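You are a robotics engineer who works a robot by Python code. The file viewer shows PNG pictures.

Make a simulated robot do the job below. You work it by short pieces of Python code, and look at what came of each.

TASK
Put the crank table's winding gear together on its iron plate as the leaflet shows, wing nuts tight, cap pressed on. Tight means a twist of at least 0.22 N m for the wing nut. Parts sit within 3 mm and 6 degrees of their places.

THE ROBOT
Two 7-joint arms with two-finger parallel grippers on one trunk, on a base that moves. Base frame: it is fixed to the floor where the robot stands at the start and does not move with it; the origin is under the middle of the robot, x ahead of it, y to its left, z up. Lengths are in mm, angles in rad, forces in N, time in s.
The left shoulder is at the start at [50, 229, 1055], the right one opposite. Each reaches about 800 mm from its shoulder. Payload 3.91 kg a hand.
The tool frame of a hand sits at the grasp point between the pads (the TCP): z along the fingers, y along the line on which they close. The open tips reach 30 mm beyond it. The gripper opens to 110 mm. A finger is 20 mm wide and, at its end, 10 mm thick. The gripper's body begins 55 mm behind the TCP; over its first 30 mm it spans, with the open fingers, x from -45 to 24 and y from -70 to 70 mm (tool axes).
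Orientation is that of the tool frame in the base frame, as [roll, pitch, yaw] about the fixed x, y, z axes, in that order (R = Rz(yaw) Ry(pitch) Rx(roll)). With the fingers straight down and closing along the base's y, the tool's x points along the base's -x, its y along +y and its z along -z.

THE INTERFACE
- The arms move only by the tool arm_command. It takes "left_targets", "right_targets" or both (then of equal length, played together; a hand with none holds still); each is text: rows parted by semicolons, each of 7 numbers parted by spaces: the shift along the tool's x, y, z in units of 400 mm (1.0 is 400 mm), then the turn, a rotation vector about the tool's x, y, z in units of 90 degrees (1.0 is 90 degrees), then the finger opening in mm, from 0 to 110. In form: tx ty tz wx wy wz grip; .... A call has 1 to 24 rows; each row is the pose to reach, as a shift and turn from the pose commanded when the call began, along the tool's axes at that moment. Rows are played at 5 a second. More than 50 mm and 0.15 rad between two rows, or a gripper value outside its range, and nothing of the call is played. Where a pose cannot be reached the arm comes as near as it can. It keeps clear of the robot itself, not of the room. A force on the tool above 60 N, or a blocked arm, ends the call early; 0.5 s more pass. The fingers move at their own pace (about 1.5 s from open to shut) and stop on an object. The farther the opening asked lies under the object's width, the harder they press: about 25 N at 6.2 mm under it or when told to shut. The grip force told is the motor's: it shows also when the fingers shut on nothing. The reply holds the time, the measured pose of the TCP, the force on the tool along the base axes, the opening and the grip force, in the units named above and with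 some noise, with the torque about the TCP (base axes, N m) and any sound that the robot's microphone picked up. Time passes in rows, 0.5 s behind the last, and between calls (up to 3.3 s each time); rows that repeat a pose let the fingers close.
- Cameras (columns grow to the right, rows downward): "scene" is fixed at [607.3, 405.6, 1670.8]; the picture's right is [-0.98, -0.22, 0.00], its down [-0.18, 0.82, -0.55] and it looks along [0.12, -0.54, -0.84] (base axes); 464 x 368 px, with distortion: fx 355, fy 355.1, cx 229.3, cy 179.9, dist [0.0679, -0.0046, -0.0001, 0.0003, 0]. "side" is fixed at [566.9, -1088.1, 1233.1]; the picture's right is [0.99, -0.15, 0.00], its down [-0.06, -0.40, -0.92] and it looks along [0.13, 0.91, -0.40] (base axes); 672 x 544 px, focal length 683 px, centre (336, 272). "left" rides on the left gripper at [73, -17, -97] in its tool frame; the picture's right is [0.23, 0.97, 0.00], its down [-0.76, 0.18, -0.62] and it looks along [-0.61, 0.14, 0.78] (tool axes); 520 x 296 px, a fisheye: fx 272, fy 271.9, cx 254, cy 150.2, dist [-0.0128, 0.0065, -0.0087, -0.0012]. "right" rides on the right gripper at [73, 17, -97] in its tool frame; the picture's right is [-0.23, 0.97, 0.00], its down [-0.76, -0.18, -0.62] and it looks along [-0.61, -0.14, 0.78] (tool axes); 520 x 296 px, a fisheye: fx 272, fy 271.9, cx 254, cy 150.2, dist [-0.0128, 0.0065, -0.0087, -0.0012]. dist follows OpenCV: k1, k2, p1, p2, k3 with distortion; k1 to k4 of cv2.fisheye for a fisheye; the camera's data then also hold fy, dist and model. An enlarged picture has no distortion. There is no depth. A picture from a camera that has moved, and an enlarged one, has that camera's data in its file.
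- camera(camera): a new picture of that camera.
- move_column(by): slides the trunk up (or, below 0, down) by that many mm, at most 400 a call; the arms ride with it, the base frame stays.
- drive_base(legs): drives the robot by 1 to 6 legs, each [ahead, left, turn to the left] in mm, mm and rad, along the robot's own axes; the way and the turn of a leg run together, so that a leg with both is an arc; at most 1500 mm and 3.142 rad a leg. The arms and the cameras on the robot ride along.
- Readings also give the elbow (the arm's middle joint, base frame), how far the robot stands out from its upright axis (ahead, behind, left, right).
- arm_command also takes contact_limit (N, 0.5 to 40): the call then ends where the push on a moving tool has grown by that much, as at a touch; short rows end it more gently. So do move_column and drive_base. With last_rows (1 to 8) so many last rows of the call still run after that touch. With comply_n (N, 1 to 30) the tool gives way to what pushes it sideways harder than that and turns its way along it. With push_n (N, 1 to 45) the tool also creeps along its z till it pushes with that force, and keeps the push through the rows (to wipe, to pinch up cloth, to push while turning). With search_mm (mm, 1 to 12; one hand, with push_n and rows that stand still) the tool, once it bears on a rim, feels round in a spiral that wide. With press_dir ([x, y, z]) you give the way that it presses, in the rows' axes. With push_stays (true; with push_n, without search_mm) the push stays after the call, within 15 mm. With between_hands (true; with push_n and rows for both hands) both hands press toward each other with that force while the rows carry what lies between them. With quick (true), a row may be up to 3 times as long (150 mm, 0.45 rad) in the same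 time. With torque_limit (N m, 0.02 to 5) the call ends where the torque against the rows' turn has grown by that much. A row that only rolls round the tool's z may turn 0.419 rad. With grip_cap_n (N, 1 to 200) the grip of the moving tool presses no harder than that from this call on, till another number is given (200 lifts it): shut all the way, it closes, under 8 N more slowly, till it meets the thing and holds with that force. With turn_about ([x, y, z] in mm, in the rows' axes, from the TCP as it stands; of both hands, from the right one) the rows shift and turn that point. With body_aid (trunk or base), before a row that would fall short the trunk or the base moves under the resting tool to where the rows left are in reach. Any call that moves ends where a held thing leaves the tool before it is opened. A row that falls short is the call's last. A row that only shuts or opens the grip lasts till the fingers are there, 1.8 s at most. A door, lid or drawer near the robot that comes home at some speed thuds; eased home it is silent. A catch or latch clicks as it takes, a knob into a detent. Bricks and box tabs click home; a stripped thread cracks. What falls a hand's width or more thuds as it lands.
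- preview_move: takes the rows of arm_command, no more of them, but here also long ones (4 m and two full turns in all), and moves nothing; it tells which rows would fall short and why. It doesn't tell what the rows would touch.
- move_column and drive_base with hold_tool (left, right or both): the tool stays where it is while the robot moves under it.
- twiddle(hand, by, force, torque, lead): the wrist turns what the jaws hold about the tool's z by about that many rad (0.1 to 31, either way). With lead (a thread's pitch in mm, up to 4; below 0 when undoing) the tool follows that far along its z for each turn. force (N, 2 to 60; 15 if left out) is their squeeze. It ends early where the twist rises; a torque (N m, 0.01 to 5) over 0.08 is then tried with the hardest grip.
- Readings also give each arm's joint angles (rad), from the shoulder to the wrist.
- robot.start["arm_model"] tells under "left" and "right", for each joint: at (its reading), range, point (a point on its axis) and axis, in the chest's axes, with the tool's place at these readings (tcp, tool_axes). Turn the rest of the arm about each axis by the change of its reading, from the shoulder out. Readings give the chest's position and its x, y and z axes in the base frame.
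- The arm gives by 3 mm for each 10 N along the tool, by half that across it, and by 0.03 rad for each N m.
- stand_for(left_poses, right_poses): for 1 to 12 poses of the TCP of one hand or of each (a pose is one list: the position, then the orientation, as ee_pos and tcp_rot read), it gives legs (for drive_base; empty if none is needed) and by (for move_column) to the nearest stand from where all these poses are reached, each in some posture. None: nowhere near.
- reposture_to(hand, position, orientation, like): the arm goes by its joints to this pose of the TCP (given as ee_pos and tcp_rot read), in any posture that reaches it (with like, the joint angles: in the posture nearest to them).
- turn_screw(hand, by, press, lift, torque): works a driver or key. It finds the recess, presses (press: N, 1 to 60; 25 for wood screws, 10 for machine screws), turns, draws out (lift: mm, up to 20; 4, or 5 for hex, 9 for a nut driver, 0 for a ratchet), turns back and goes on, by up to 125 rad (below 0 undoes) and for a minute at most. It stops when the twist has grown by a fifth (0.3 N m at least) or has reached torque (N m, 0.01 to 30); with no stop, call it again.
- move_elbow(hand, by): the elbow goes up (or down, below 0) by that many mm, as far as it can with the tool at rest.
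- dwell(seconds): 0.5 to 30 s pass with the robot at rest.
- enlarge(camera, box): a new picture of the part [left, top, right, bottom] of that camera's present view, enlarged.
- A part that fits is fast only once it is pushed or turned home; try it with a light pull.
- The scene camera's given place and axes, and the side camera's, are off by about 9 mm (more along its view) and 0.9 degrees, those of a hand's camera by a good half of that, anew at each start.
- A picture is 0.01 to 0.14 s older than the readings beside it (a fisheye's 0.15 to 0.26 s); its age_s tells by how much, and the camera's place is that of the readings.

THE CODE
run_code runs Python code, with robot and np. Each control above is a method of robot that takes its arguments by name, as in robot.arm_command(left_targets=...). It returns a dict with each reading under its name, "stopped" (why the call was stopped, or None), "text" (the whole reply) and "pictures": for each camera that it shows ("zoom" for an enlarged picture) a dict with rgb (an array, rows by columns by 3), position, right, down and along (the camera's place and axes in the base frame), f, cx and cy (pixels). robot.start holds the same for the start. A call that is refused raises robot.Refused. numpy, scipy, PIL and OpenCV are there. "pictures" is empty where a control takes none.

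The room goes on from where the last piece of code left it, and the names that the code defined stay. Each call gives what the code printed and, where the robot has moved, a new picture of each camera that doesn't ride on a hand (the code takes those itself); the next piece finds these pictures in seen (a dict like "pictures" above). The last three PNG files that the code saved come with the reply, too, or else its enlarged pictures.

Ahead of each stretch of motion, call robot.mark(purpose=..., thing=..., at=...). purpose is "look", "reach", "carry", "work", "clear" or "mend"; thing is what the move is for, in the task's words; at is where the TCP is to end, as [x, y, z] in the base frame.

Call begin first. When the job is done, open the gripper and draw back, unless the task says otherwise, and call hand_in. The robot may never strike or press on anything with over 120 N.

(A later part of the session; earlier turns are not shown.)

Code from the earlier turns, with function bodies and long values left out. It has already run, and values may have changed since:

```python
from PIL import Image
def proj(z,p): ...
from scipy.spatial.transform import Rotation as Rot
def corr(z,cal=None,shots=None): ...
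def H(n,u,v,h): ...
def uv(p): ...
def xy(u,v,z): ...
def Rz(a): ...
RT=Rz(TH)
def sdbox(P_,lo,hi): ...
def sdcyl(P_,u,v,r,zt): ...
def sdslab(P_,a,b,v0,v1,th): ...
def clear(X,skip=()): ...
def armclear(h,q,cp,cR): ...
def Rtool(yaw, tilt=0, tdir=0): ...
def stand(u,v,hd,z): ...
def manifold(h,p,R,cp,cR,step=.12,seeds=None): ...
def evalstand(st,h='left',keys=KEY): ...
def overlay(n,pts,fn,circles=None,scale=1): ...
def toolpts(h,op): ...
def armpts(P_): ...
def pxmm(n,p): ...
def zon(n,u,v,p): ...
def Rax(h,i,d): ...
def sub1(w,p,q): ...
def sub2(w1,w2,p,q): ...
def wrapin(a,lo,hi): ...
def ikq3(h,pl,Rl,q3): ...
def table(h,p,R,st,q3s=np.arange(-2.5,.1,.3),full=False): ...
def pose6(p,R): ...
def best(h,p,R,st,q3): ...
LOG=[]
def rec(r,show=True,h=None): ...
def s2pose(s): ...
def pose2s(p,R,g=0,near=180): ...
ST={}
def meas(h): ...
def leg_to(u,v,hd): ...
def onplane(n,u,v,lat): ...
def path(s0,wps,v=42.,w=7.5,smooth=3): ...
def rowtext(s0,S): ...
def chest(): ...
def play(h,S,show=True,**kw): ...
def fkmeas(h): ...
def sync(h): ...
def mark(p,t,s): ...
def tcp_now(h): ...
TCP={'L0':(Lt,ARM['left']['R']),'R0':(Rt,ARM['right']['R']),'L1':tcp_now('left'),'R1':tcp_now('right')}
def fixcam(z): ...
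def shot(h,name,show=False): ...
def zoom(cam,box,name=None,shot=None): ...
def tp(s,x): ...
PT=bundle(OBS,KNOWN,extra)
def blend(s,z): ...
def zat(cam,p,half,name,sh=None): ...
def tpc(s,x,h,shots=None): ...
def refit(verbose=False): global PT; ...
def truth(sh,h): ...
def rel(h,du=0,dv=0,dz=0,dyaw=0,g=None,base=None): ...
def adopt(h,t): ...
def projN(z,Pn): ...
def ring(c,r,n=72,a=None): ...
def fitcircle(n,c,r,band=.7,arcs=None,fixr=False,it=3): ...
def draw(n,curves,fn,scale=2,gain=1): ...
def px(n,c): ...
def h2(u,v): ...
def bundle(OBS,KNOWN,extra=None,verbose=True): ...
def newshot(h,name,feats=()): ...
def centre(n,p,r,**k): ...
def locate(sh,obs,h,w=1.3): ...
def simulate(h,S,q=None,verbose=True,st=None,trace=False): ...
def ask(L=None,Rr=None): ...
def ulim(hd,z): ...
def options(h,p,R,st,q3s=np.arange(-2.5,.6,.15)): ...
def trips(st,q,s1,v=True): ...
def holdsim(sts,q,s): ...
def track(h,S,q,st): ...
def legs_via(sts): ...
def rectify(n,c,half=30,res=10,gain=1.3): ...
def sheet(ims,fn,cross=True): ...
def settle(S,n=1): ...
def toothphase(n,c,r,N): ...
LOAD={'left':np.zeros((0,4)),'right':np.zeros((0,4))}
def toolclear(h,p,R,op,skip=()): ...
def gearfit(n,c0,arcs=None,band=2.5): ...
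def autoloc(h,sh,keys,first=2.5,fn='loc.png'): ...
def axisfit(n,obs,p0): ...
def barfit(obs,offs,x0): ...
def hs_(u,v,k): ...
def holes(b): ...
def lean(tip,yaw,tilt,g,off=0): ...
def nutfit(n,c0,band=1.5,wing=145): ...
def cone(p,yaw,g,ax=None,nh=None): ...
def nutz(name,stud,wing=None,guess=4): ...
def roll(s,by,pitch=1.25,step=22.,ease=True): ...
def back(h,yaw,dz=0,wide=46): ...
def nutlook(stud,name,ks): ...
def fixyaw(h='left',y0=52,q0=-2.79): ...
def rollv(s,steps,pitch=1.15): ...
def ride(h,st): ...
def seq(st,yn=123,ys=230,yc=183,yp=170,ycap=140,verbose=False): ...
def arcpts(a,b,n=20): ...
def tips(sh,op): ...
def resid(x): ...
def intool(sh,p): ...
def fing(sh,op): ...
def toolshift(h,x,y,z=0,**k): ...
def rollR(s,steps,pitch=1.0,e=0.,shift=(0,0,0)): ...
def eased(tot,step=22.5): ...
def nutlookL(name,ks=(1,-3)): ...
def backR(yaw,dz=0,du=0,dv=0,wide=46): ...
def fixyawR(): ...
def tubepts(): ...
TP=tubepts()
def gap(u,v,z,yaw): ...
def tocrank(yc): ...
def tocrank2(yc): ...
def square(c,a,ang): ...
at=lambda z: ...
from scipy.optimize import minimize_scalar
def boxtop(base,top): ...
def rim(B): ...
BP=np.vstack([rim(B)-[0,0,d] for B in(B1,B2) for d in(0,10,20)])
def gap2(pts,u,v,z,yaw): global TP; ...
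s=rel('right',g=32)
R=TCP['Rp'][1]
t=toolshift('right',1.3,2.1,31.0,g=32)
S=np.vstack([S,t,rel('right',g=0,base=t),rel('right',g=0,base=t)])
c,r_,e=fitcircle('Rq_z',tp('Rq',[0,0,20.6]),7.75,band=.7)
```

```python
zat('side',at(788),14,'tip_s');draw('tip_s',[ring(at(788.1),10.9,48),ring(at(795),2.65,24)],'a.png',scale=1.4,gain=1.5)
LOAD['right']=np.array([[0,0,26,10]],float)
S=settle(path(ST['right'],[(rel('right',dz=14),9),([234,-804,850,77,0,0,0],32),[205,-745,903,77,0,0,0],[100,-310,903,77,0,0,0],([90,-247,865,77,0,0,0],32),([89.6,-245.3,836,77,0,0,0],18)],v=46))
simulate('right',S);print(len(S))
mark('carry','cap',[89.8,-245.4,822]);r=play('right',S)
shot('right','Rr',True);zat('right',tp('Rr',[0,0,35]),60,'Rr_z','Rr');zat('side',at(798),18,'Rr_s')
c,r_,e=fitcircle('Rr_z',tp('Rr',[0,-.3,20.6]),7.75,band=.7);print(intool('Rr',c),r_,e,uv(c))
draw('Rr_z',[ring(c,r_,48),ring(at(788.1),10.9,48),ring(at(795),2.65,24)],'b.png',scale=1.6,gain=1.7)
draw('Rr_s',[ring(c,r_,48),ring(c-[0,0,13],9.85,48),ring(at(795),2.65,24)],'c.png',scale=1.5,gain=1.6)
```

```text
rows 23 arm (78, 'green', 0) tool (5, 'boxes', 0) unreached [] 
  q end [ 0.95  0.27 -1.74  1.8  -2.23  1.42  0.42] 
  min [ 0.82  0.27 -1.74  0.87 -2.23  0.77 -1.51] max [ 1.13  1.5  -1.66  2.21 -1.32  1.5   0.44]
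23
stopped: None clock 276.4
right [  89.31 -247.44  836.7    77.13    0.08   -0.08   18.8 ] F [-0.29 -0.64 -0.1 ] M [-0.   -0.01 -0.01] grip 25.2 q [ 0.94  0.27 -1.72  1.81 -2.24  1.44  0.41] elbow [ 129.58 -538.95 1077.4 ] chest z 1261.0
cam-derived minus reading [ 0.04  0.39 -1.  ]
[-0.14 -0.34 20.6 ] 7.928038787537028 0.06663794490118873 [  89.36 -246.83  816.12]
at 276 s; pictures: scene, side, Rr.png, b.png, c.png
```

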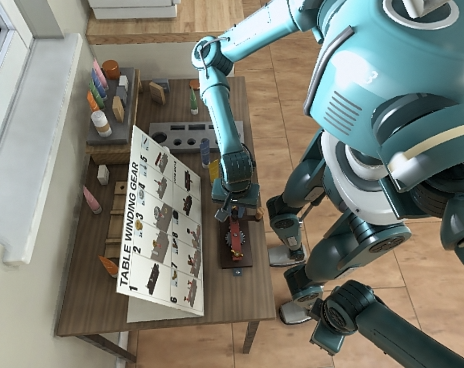

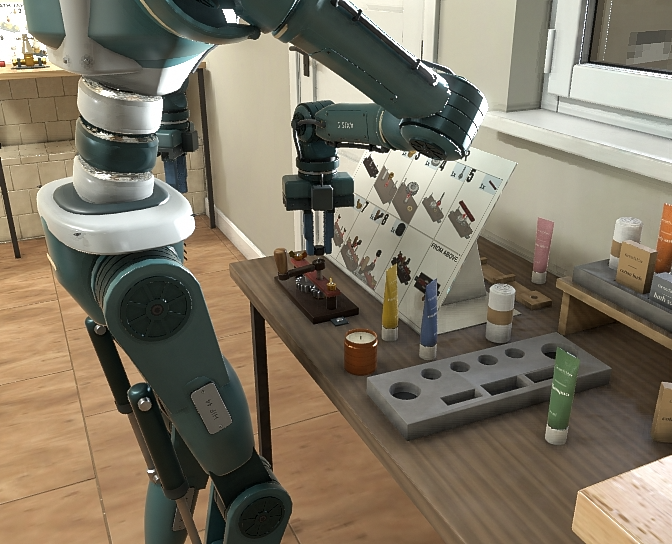

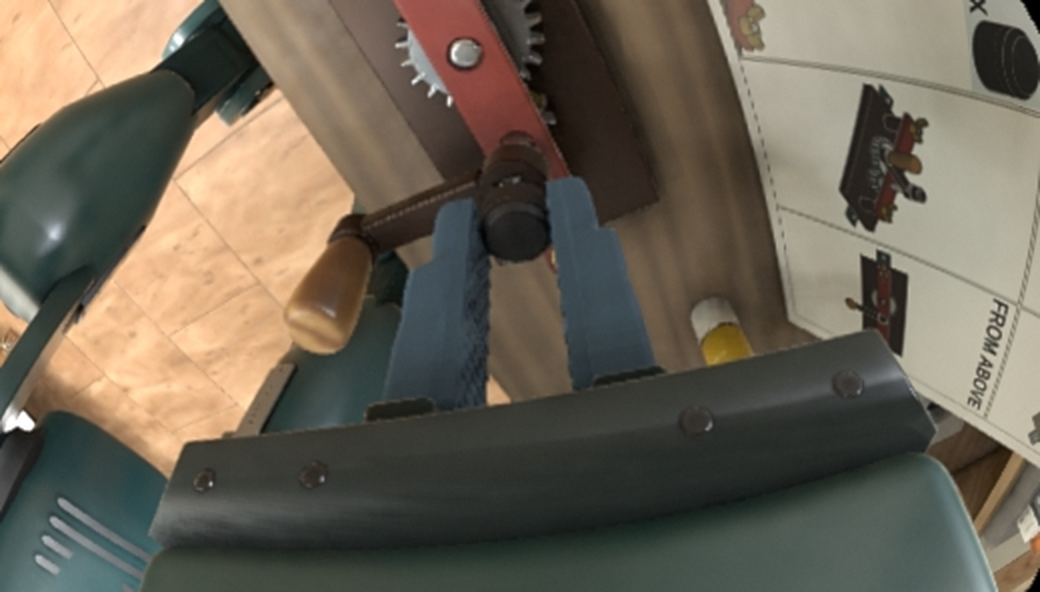

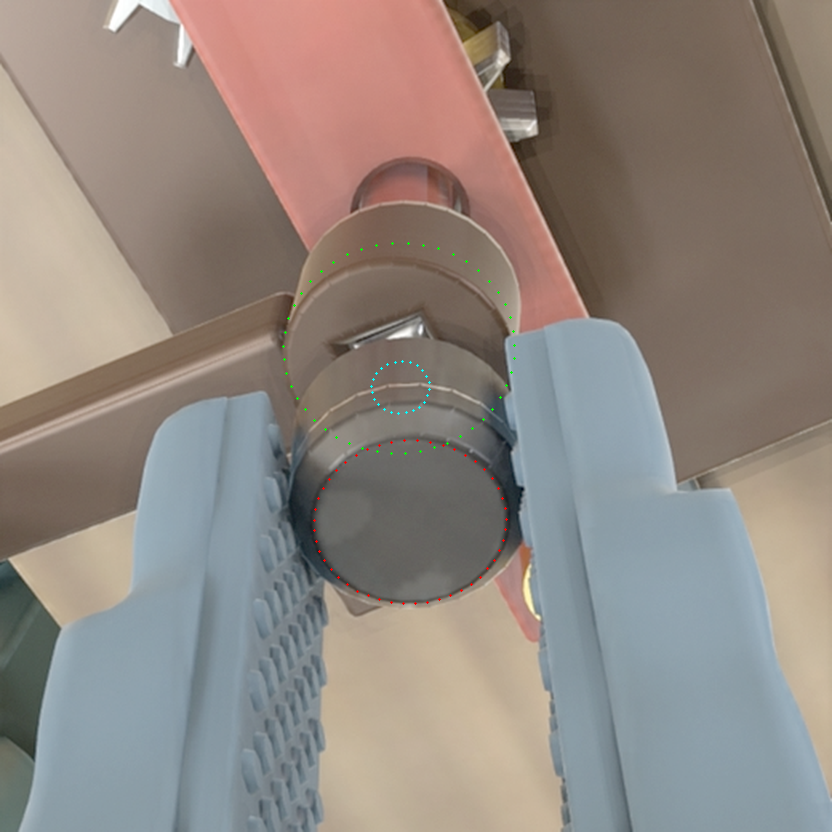

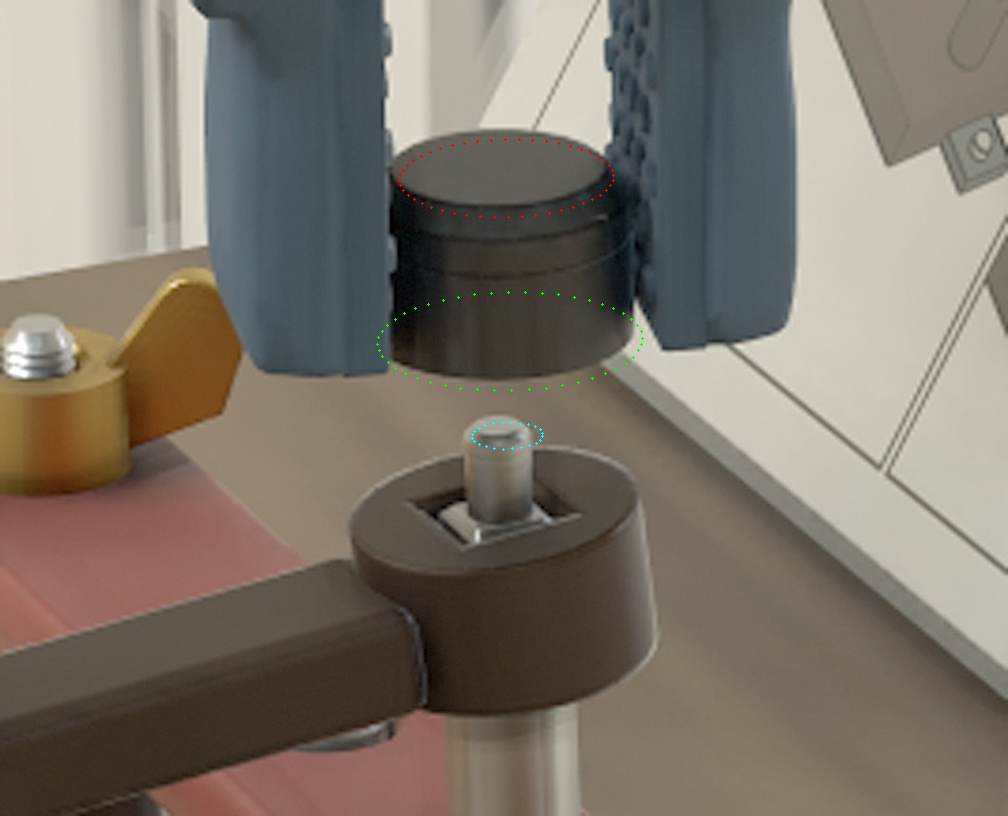

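```python
zat('right',PT['pin top'],16,'Rr_pin','Rr');zat('right',at(775),26,'Rr_z2','Rr')
cp,rp,e=fitcircle('Rr_pin',PT['pin top']+RT@[0,-1.5,0],4.9,band=1.2);print('pin',uv(cp),rp,e)
ch,rh,e=fitcircle('Rr_z2',at(756.7)+RT@[0,-1.5,0],6.2,band=.8,arcs=[(10,150)],fixr=False);print('hole',uv(ch),rh,e)
cb,rb,e=fitcircle('Rr_z2',at(788.1)+RT@[0,-1.8,0],10.9,band=.6,arcs=[(10,160)],fixr=True);print('hub',uv(cb),rb,e)
draw('Rr_pin',[ring(cp,rp,36),ring(PT['pin top'],4.6,36)],'a.png',scale=1,gain=1.1)
draw('Rr_z2',[ring(ch,rh,36),ring(cb,rb,48),square(cb,9.8,.5)],'b.png',scale=1.6,gain=1.5)
cs,rs,e=fitcircle('Rr_s',H('Rr_s',502/1.5,168/1.5,816.5),7.85,band=.9);print('cap side',uv(cs),rs,e)
```

```text
pin [  89.83 -207.9   757.37] 5.252381551861285 0.1510646092309077
hole [  89.8  -246.54  756.7 ] 5.93904065687422 0.1156672825254583
hub [  88.61 -247.37  788.1 ] 10.9 0.057852099889190454
cap side [  89.32 -245.2   816.5 ] 7.8108364638483705 0.08248139320035434
at 276 s; pictures: a.png, b.png
```

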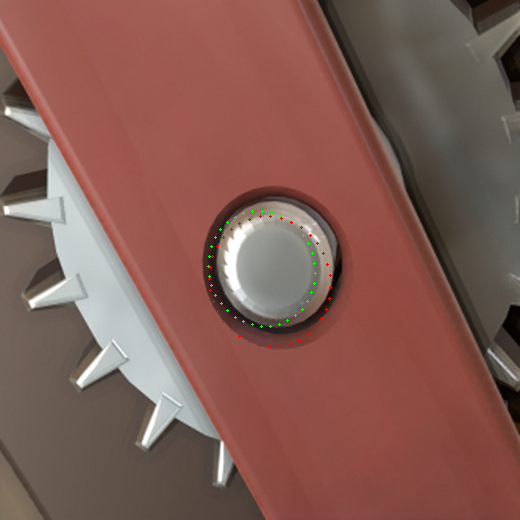

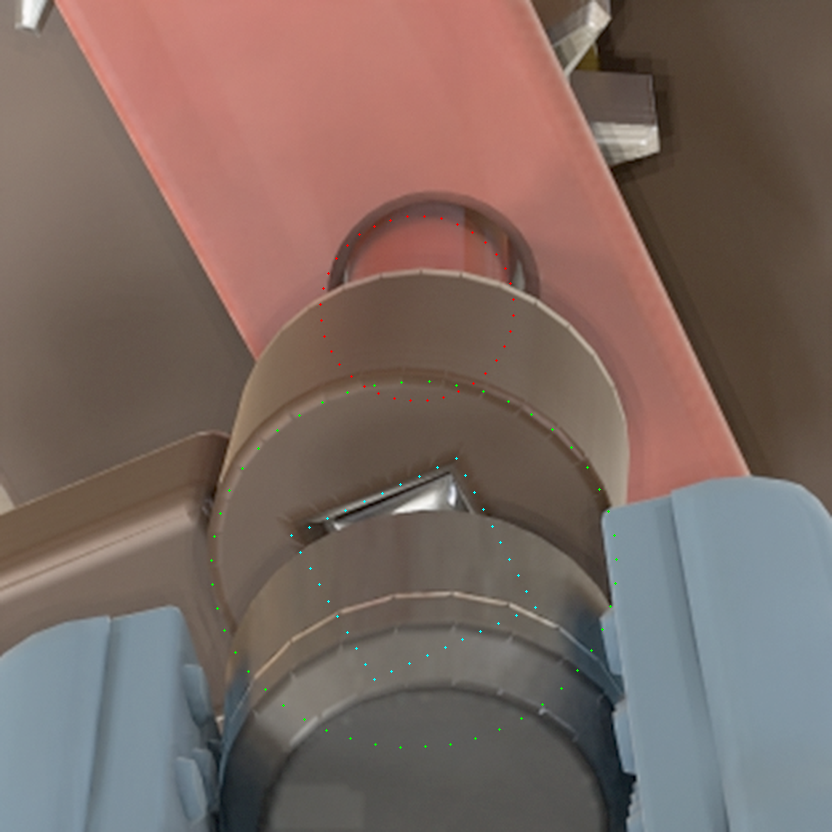

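```python
t=rel('right',du=-.3,dv=.35);keep=t.copy()
S=np.array([rel('right',dz=-k,base=t) for k in(3,6,8.5,10.5,12.5,14.5,16,17)])
r=play('right',S,contact_limit=8);print(ST['right'],keep);print(r['text'][-200:])
zat('side',at(798),18,'Rs_s');draw('Rs_s',[ring(at(788.1),10.9,48)],'c.png',scale=1.5,gain=1.6)
```

```text
stopped: stopped in row 8 (right hand): the force on the tool changed by as much as was asked; the commanded pose now lies on the row's line, as far along as the tool got clock 278.7
right [  88.96 -246.51  822.1    77.25   -0.12    0.14   18.8 ] F [ 2.25 -0.86  0.7 ] M [-0.04 -0.16 -0.02] grip 24.6 q [ 0.92  0.26 -1.74  1.77 -2.26  1.41  0.4 ] elbow [ 127.61 -537.86 1079.1 ] chest z 1261.0
STOP: stopped in row 8 (right hand): the force on the tool changed by as much as was asked; the commanded pose now lies on the row's line, as far along as the tool got
[  88.96 -246.51  822.1    77.25   -0.12    0.14    0.  ] [  89.3  -244.95  836.     77.      0.      0.      0.  ]
001, 1.0]]
heard: snap
stops so far: 2
stopped in row 8 (right hand): the force on the tool changed by as much as was asked; the commanded pose now lies on the row's line, as far along as the tool got
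at 279 s; pictures: scene, side, c.png
```

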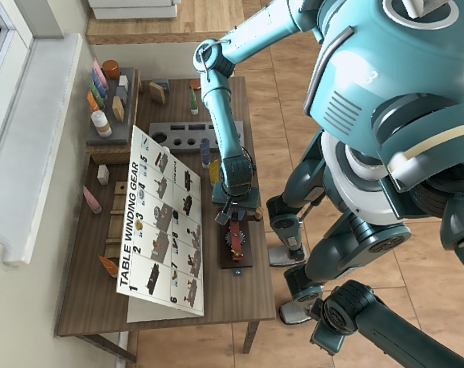

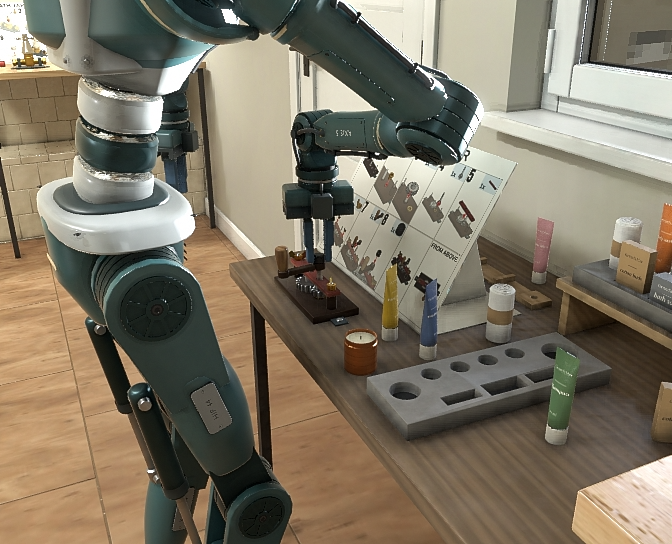

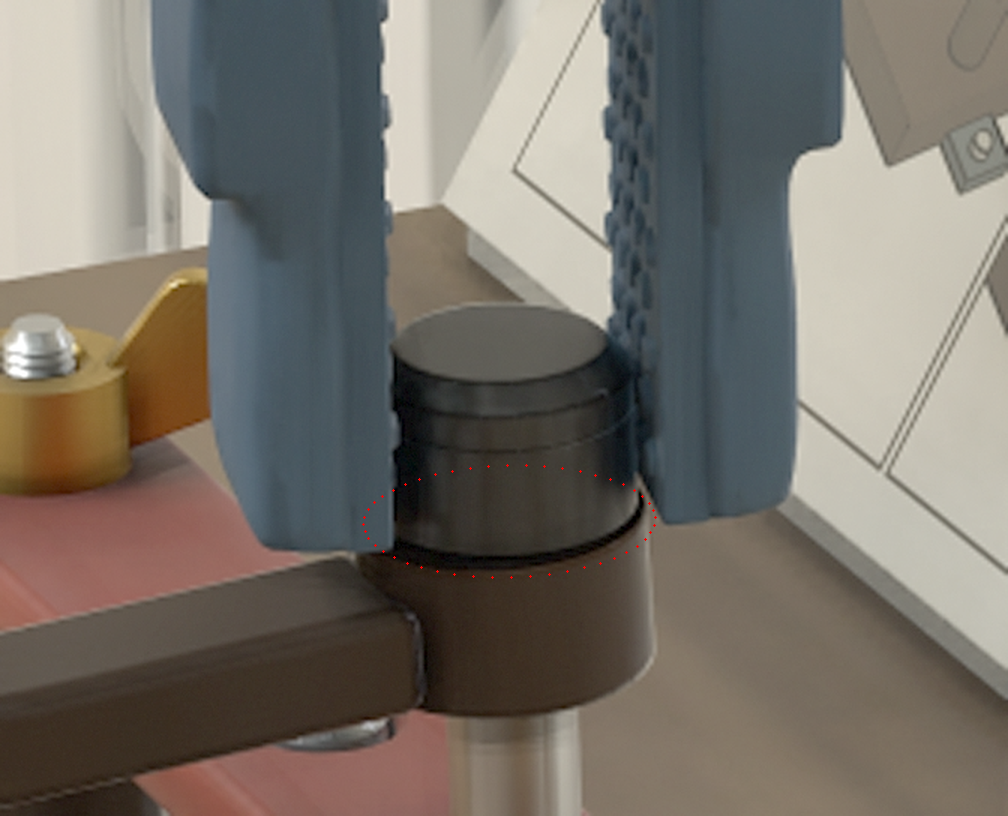

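```python
mark('work','cap',rel('right',dz=-1))
t0=ST['right'].copy()
S=np.array([rel('right',dz=-k) for k in(2,4,5.5,6,6)])
r=play('right',S,contact_limit=26);print(ST['right']);print(r['text'][-160:])
zat('side',at(798),18,'Rt_s');draw('Rt_s',[ring(at(788.1),10.9,48)],'c.png',scale=1.5,gain=1.6)
```

```text
stopped: None clock 279.9
right [  88.95 -246.19  821.8    77.25   -0.12    0.14   18.8 ] F [ 2.86 -3.43 14.7 ] M [-0.13 -0.1   0.01] grip 25.2 q [ 0.92  0.26 -1.74  1.77 -2.26  1.41  0.4 ] elbow [ 124.05 -539.01 1070.6 ] chest z 1261.1
[  88.96 -246.51  816.1    77.25   -0.12    0.14    0.  ]
602.0, 344.0]
chest position: [422.8, -141.0, 1261.1]
chest axes: [[0.9185, 0.3954, 0.0006], [-0.3954, 0.9185, 0.0003], [-0.0004, -0.0005, 1.0]]
stops so far: 2
at 280 s; pictures: scene, side, c.png
```

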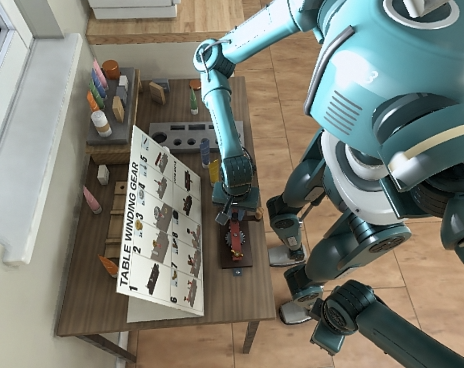

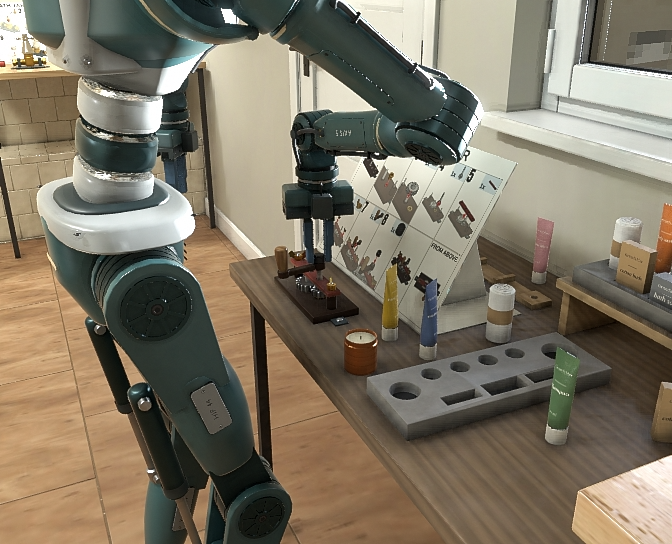

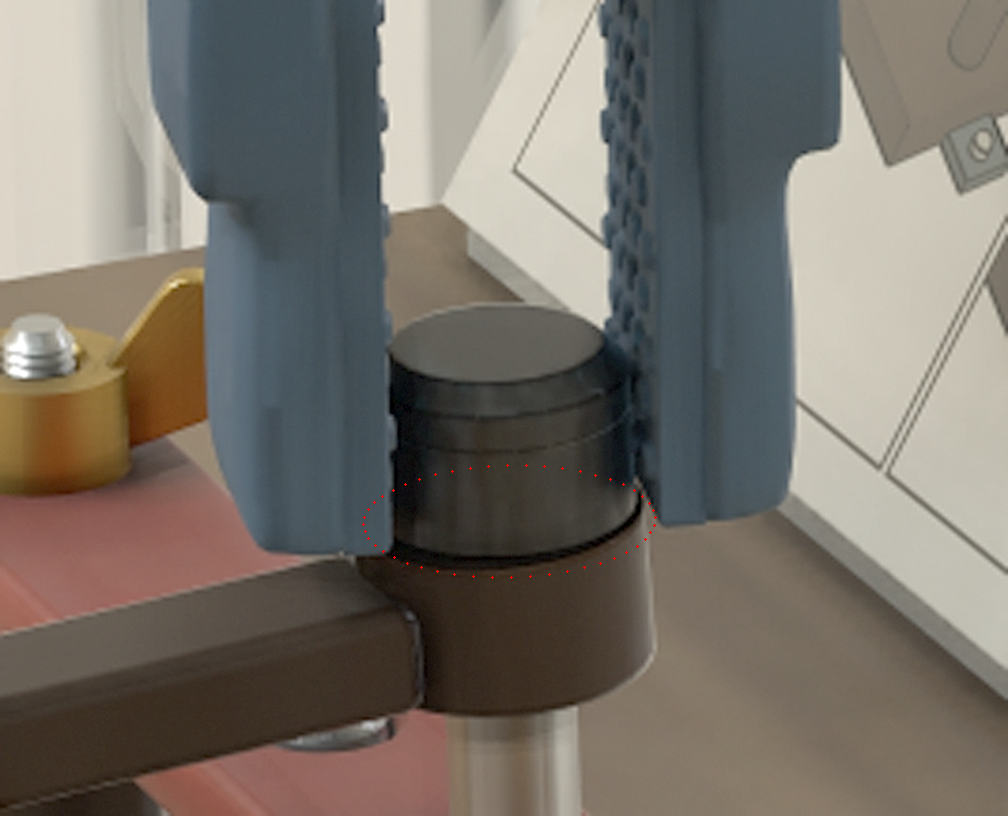

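```python
k0=xy(26,-246,826)
zat('side',xy(55,-246,800),32,'cr_s');zat('scene',xy(55,-246,800),22,'cr_c');shot('right','Ru',True)
def crankpts(tilt,yaw=180.5,base=(89.5,-245.5,776.4)):
    Rm=Rz(np.radians(yaw))@Rot.from_euler('y',tilt,degrees=True).as_matrix();a=np.linspace(0,6.283,40)
    cir=lambda x,z,r:np.c_[x+r*np.cos(a),r*np.sin(a),z+0*a]
    L=np.vstack([cir(0,0,10.9),cir(0,11.7,10.9),cir(63,0,9),cir(63,11.7,9),cir(63,51.5,7)])
    return np.array([xy(*(np.array(base)+Rm@p)) for p in L])
draw('cr_s',[crankpts(0),crankpts(4)],'a.png',scale=1.5,gain=1.5);draw('cr_c',[crankpts(4)],'b.png',scale=1.8,gain=1.5)
```

```text
cam-derived minus reading [ 1.54 -0.36 -1.24]
at 280 s; pictures: Ru.png, a.png, b.png
```

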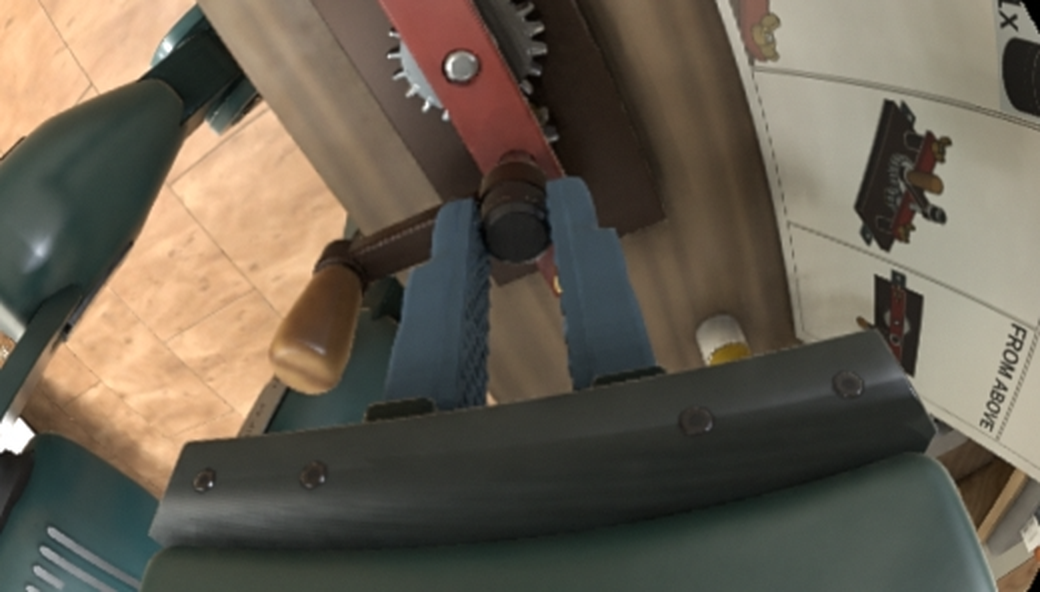

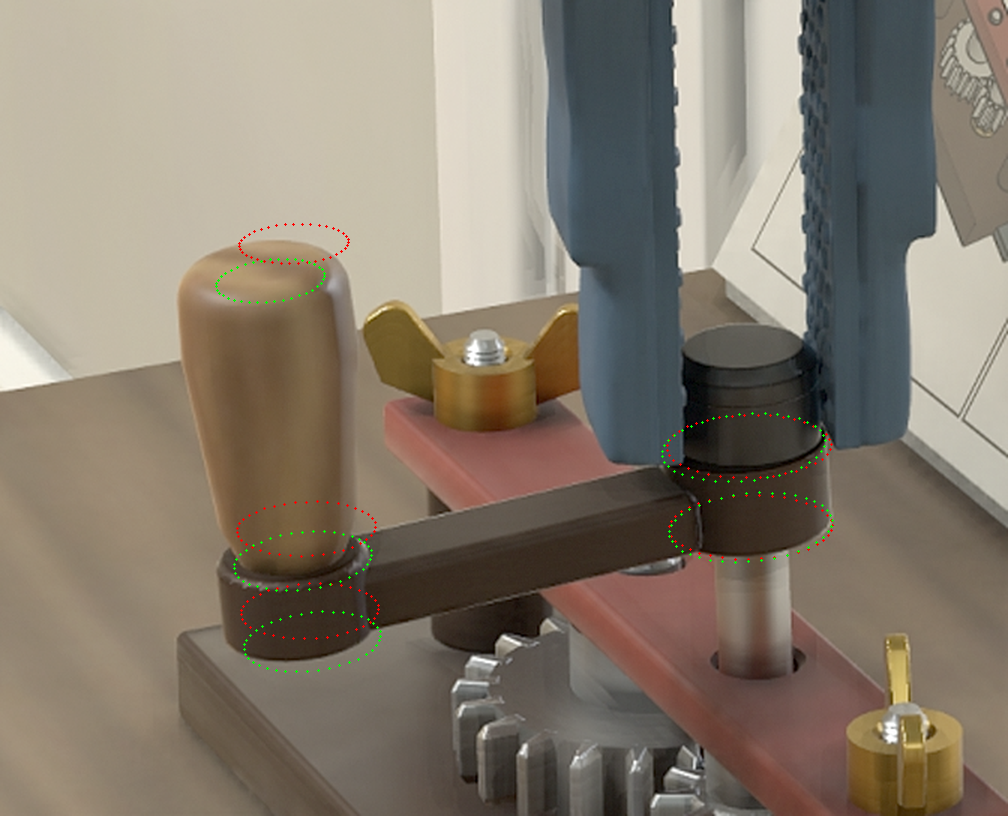

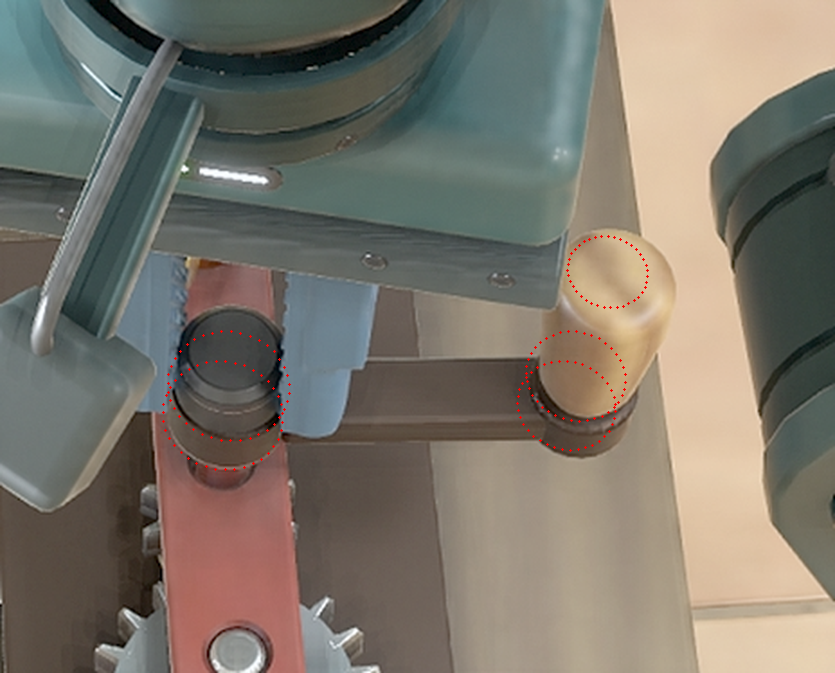

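```python
S=np.array([rel('right',dz=k) for k in(3,6,7.3,7.3,7.3)])
r=play('right',S);print(r.get('right_mean force'));print(r['text'][-100:])
zat('side',at(798),18,'Rv_s');draw('Rv_s',[ring(at(788.1),10.9,48)],'c.png',scale=1.5,gain=1.6)
```

```text
stopped: None clock 281.0
right [  87.42 -246.79  821.6    77.25   -0.13    0.09   18.8 ] F [ 2.59  1.02 -2.4 ] M [ 0.03 -0.18  0.02] grip 24.6 q [ 0.92  0.27 -1.74  1.78 -2.27  1.41  0.4 ] elbow [ 126.41 -541.26 1072.9 ] chest z 1261.0
[1.91, 1.58, -2.41]
est axes: [[0.9185, 0.3954, -0.0003], [-0.3954, 0.9185, 0.0], [0.0003, 0.0001, 1.0]]
stops so far: 2
at 281 s; pictures: scene, side, c.png
```

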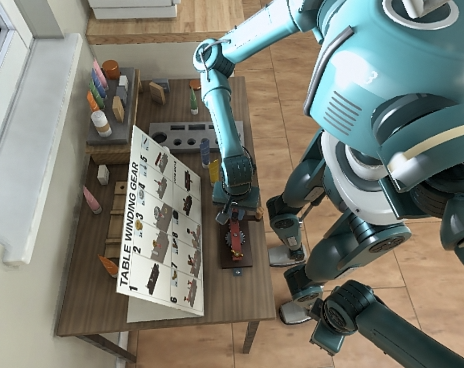

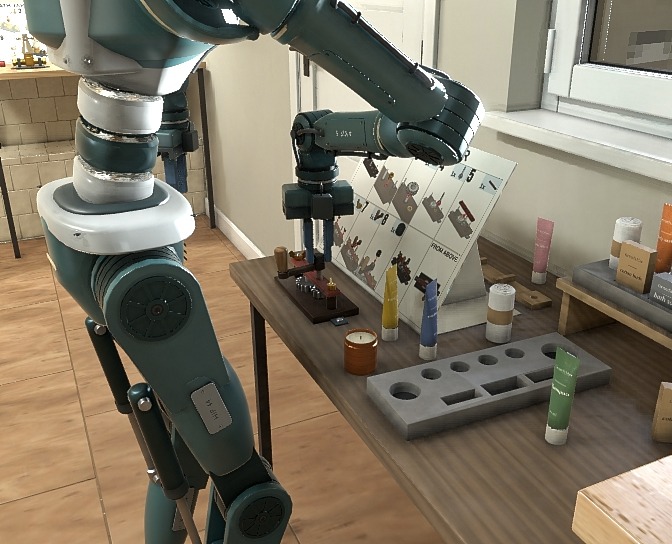

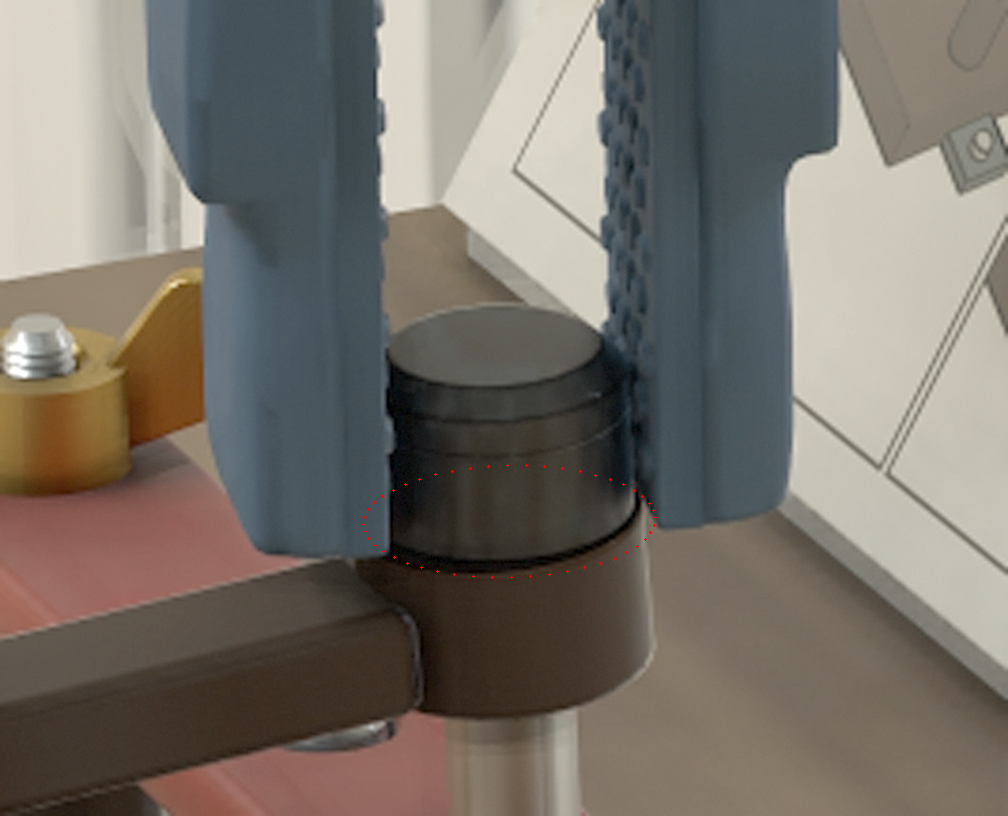

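```python
LOAD['right']=np.zeros((0,4))
s=rel('right',g=34)
S=np.vstack([s,path(s,[(rel('right',dz=40,base=s),22),[88,-275,905,80,0,0,50],[80,-385,935,90,0,0,70]],v=42)])
simulate('right',S);mark('clear','cap',S[-1]);r=play('right',S)
zat('side',xy(70,-220,765),56,'fin_s');draw('fin_s',[],'a.png',scale=1.5,gain=1.4)
zat('scene',xy(70,-220,765),42,'fin_c');draw('fin_c',[],'b.png',scale=2,gain=1.4)
zat('side',xy(55,-246,800),32,'cr_s2');draw('cr_s2',[crankpts(0),crankpts(4)],'c.png',scale=1.5,gain=1.5)
```

```text
rows 9 arm (168, 'yellow', 0) tool (68, 'yellow', 7) unreached [] 
  q end [ 1.12  0.78 -1.69  2.35 -2.11  1.5   0.17] 
  min [ 0.92  0.27 -1.74  1.78 -2.26  1.41  0.17] max [ 1.12  0.78 -1.66  2.35 -2.11  1.54  0.43]
stopped: None clock 284.0
right [  80.38 -385.01  934.4    89.68    0.32   -0.23   69.6 ] F [-0.41  0.02  0.3 ] M [0.02 0.01 0.  ] grip 0.1 q [ 1.11  0.78 -1.67  2.35 -2.1   1.5   0.16] elbow [ 112.59 -684.18 1153.8 ] chest z 1261.0
at 284 s; pictures: scene, side, a.png, b.png, c.png
```

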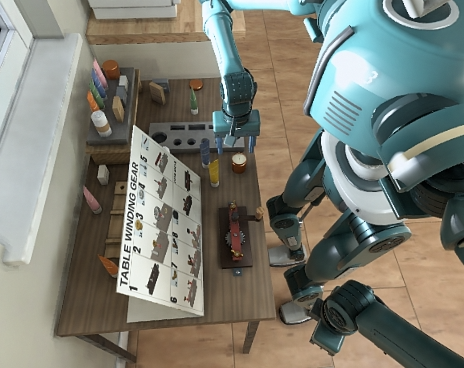

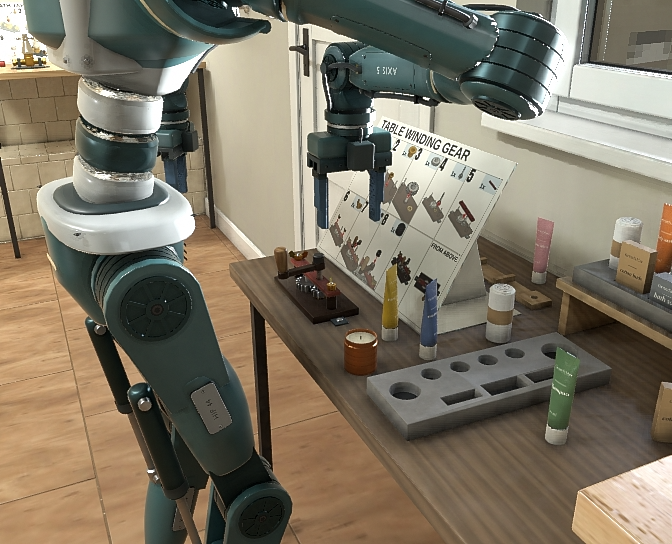

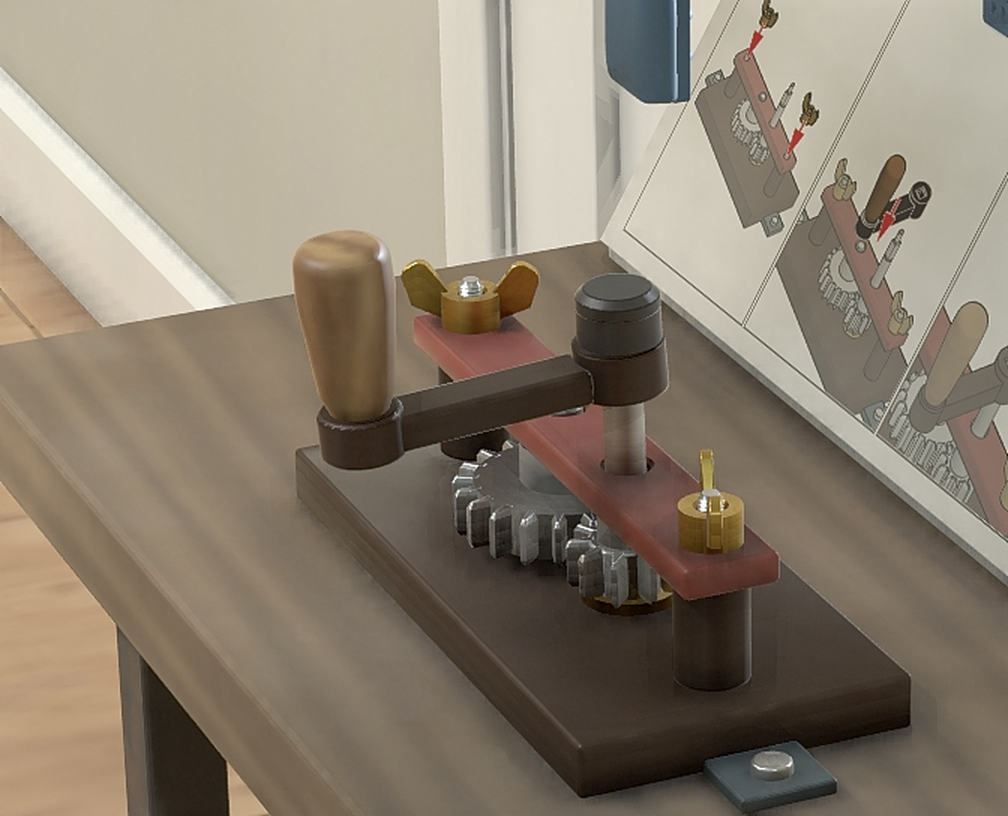

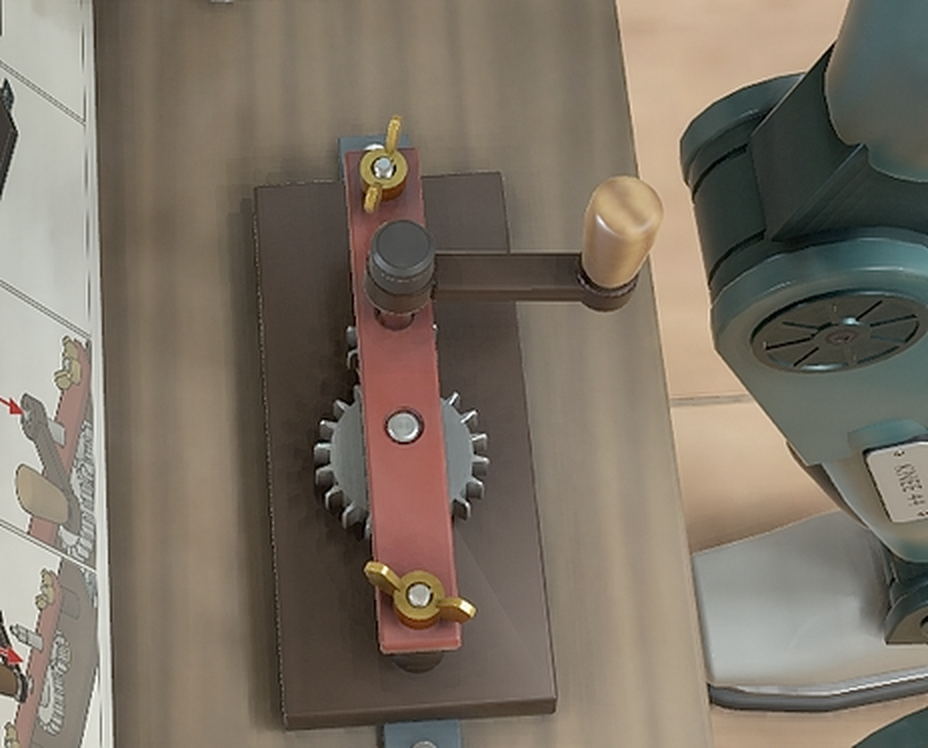

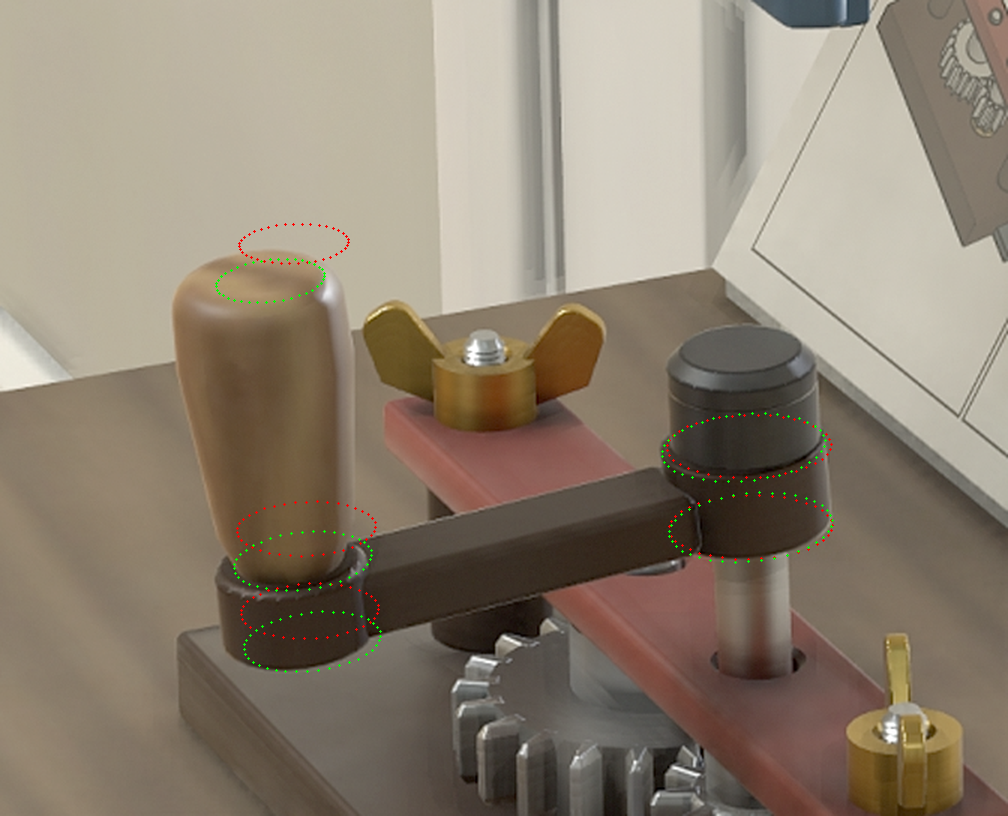

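```python
zoom('side',[372,215,462,315],'leaf_end');draw('leaf_end',[],'a.png',scale=1.4,gain=1.1)
p0=robot.start['pictures'];a=np.hstack([np.asarray(p0['side']['rgb'])[100:,200:],np.asarray(seen['side']['rgb'])[100:,200:]]).astype('uint8');Image.fromarray(a).resize((int(a.shape[1]*1.4),int(a.shape[0]*1.4)),Image.LANCZOS).save('b.png')
a=np.hstack([np.asarray(p0['scene']['rgb'])[40:350,40:290],np.asarray(seen['scene']['rgb'])[40:350,40:290]]).astype('uint8');Image.fromarray(a).resize((int(a.shape[1]*2.4),int(a.shape[0]*2.4)),Image.LANCZOS).save('c.png')
print([ (l.get('clock'),[x for x in l['text'].split('\n') if x.startswith('heard')]) for l in LOG if 'heard' in l.get('text','')])
```

```text
[(278.7, ['heard: snap'])]
at 284 s; pictures: a.png, b.png, c.png
```

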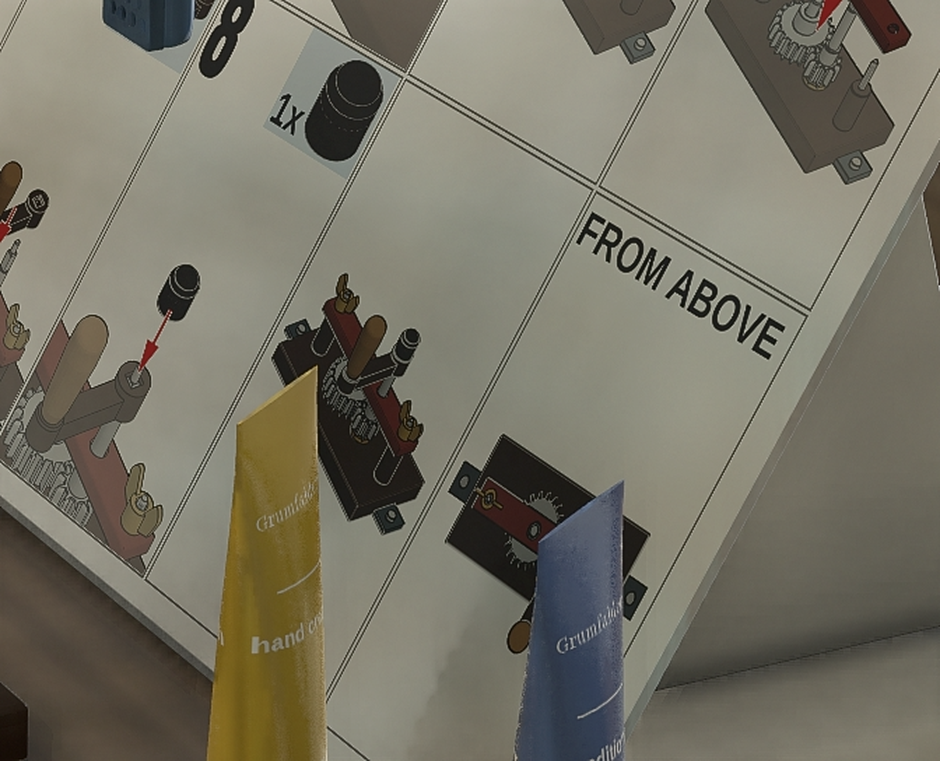

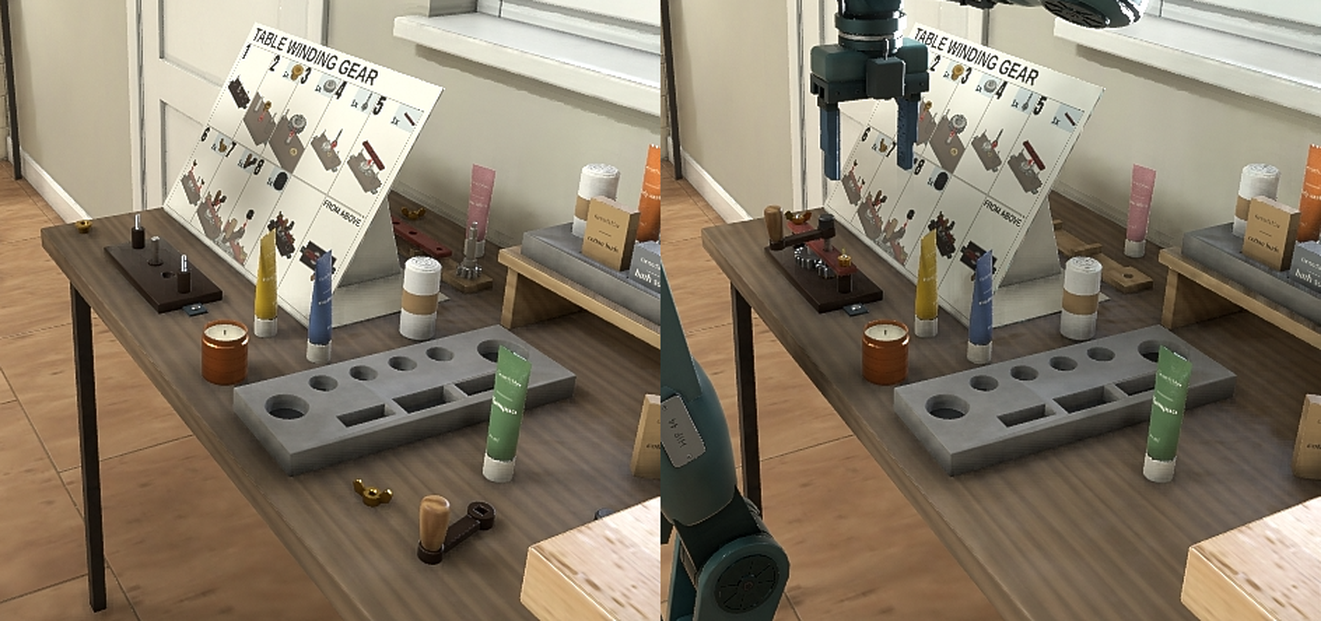

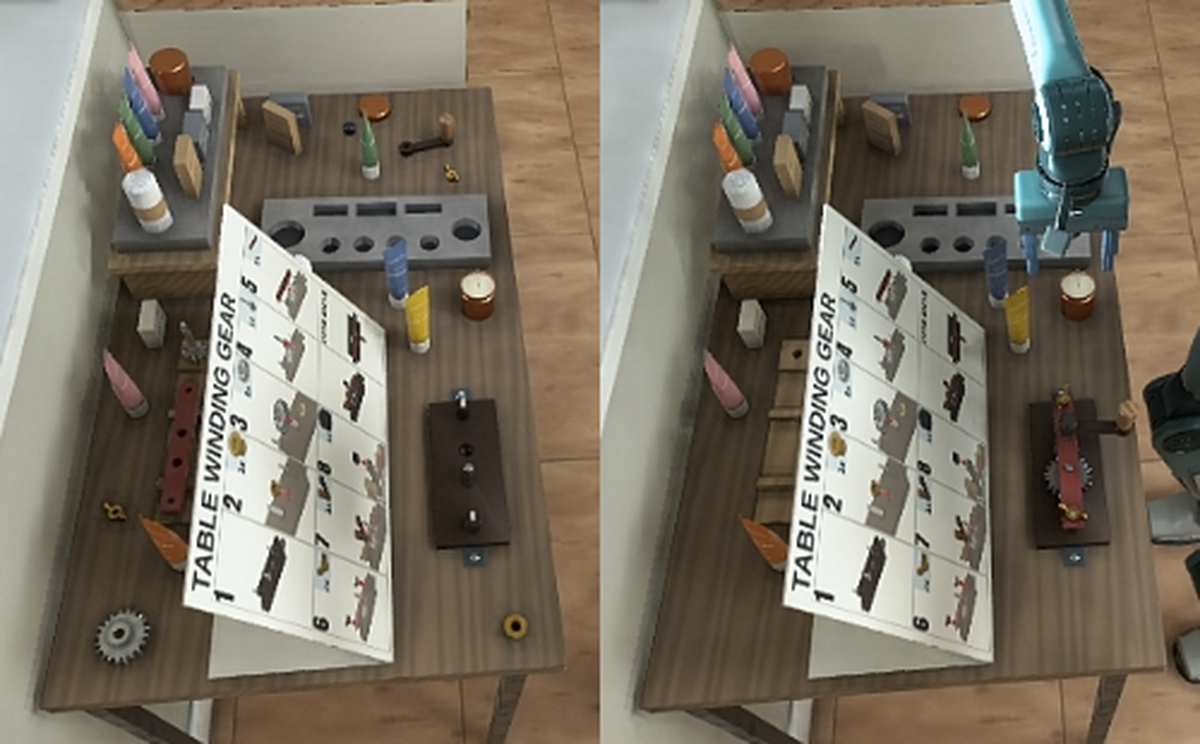

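Request:
hand_in()

```text
Handed in.
```

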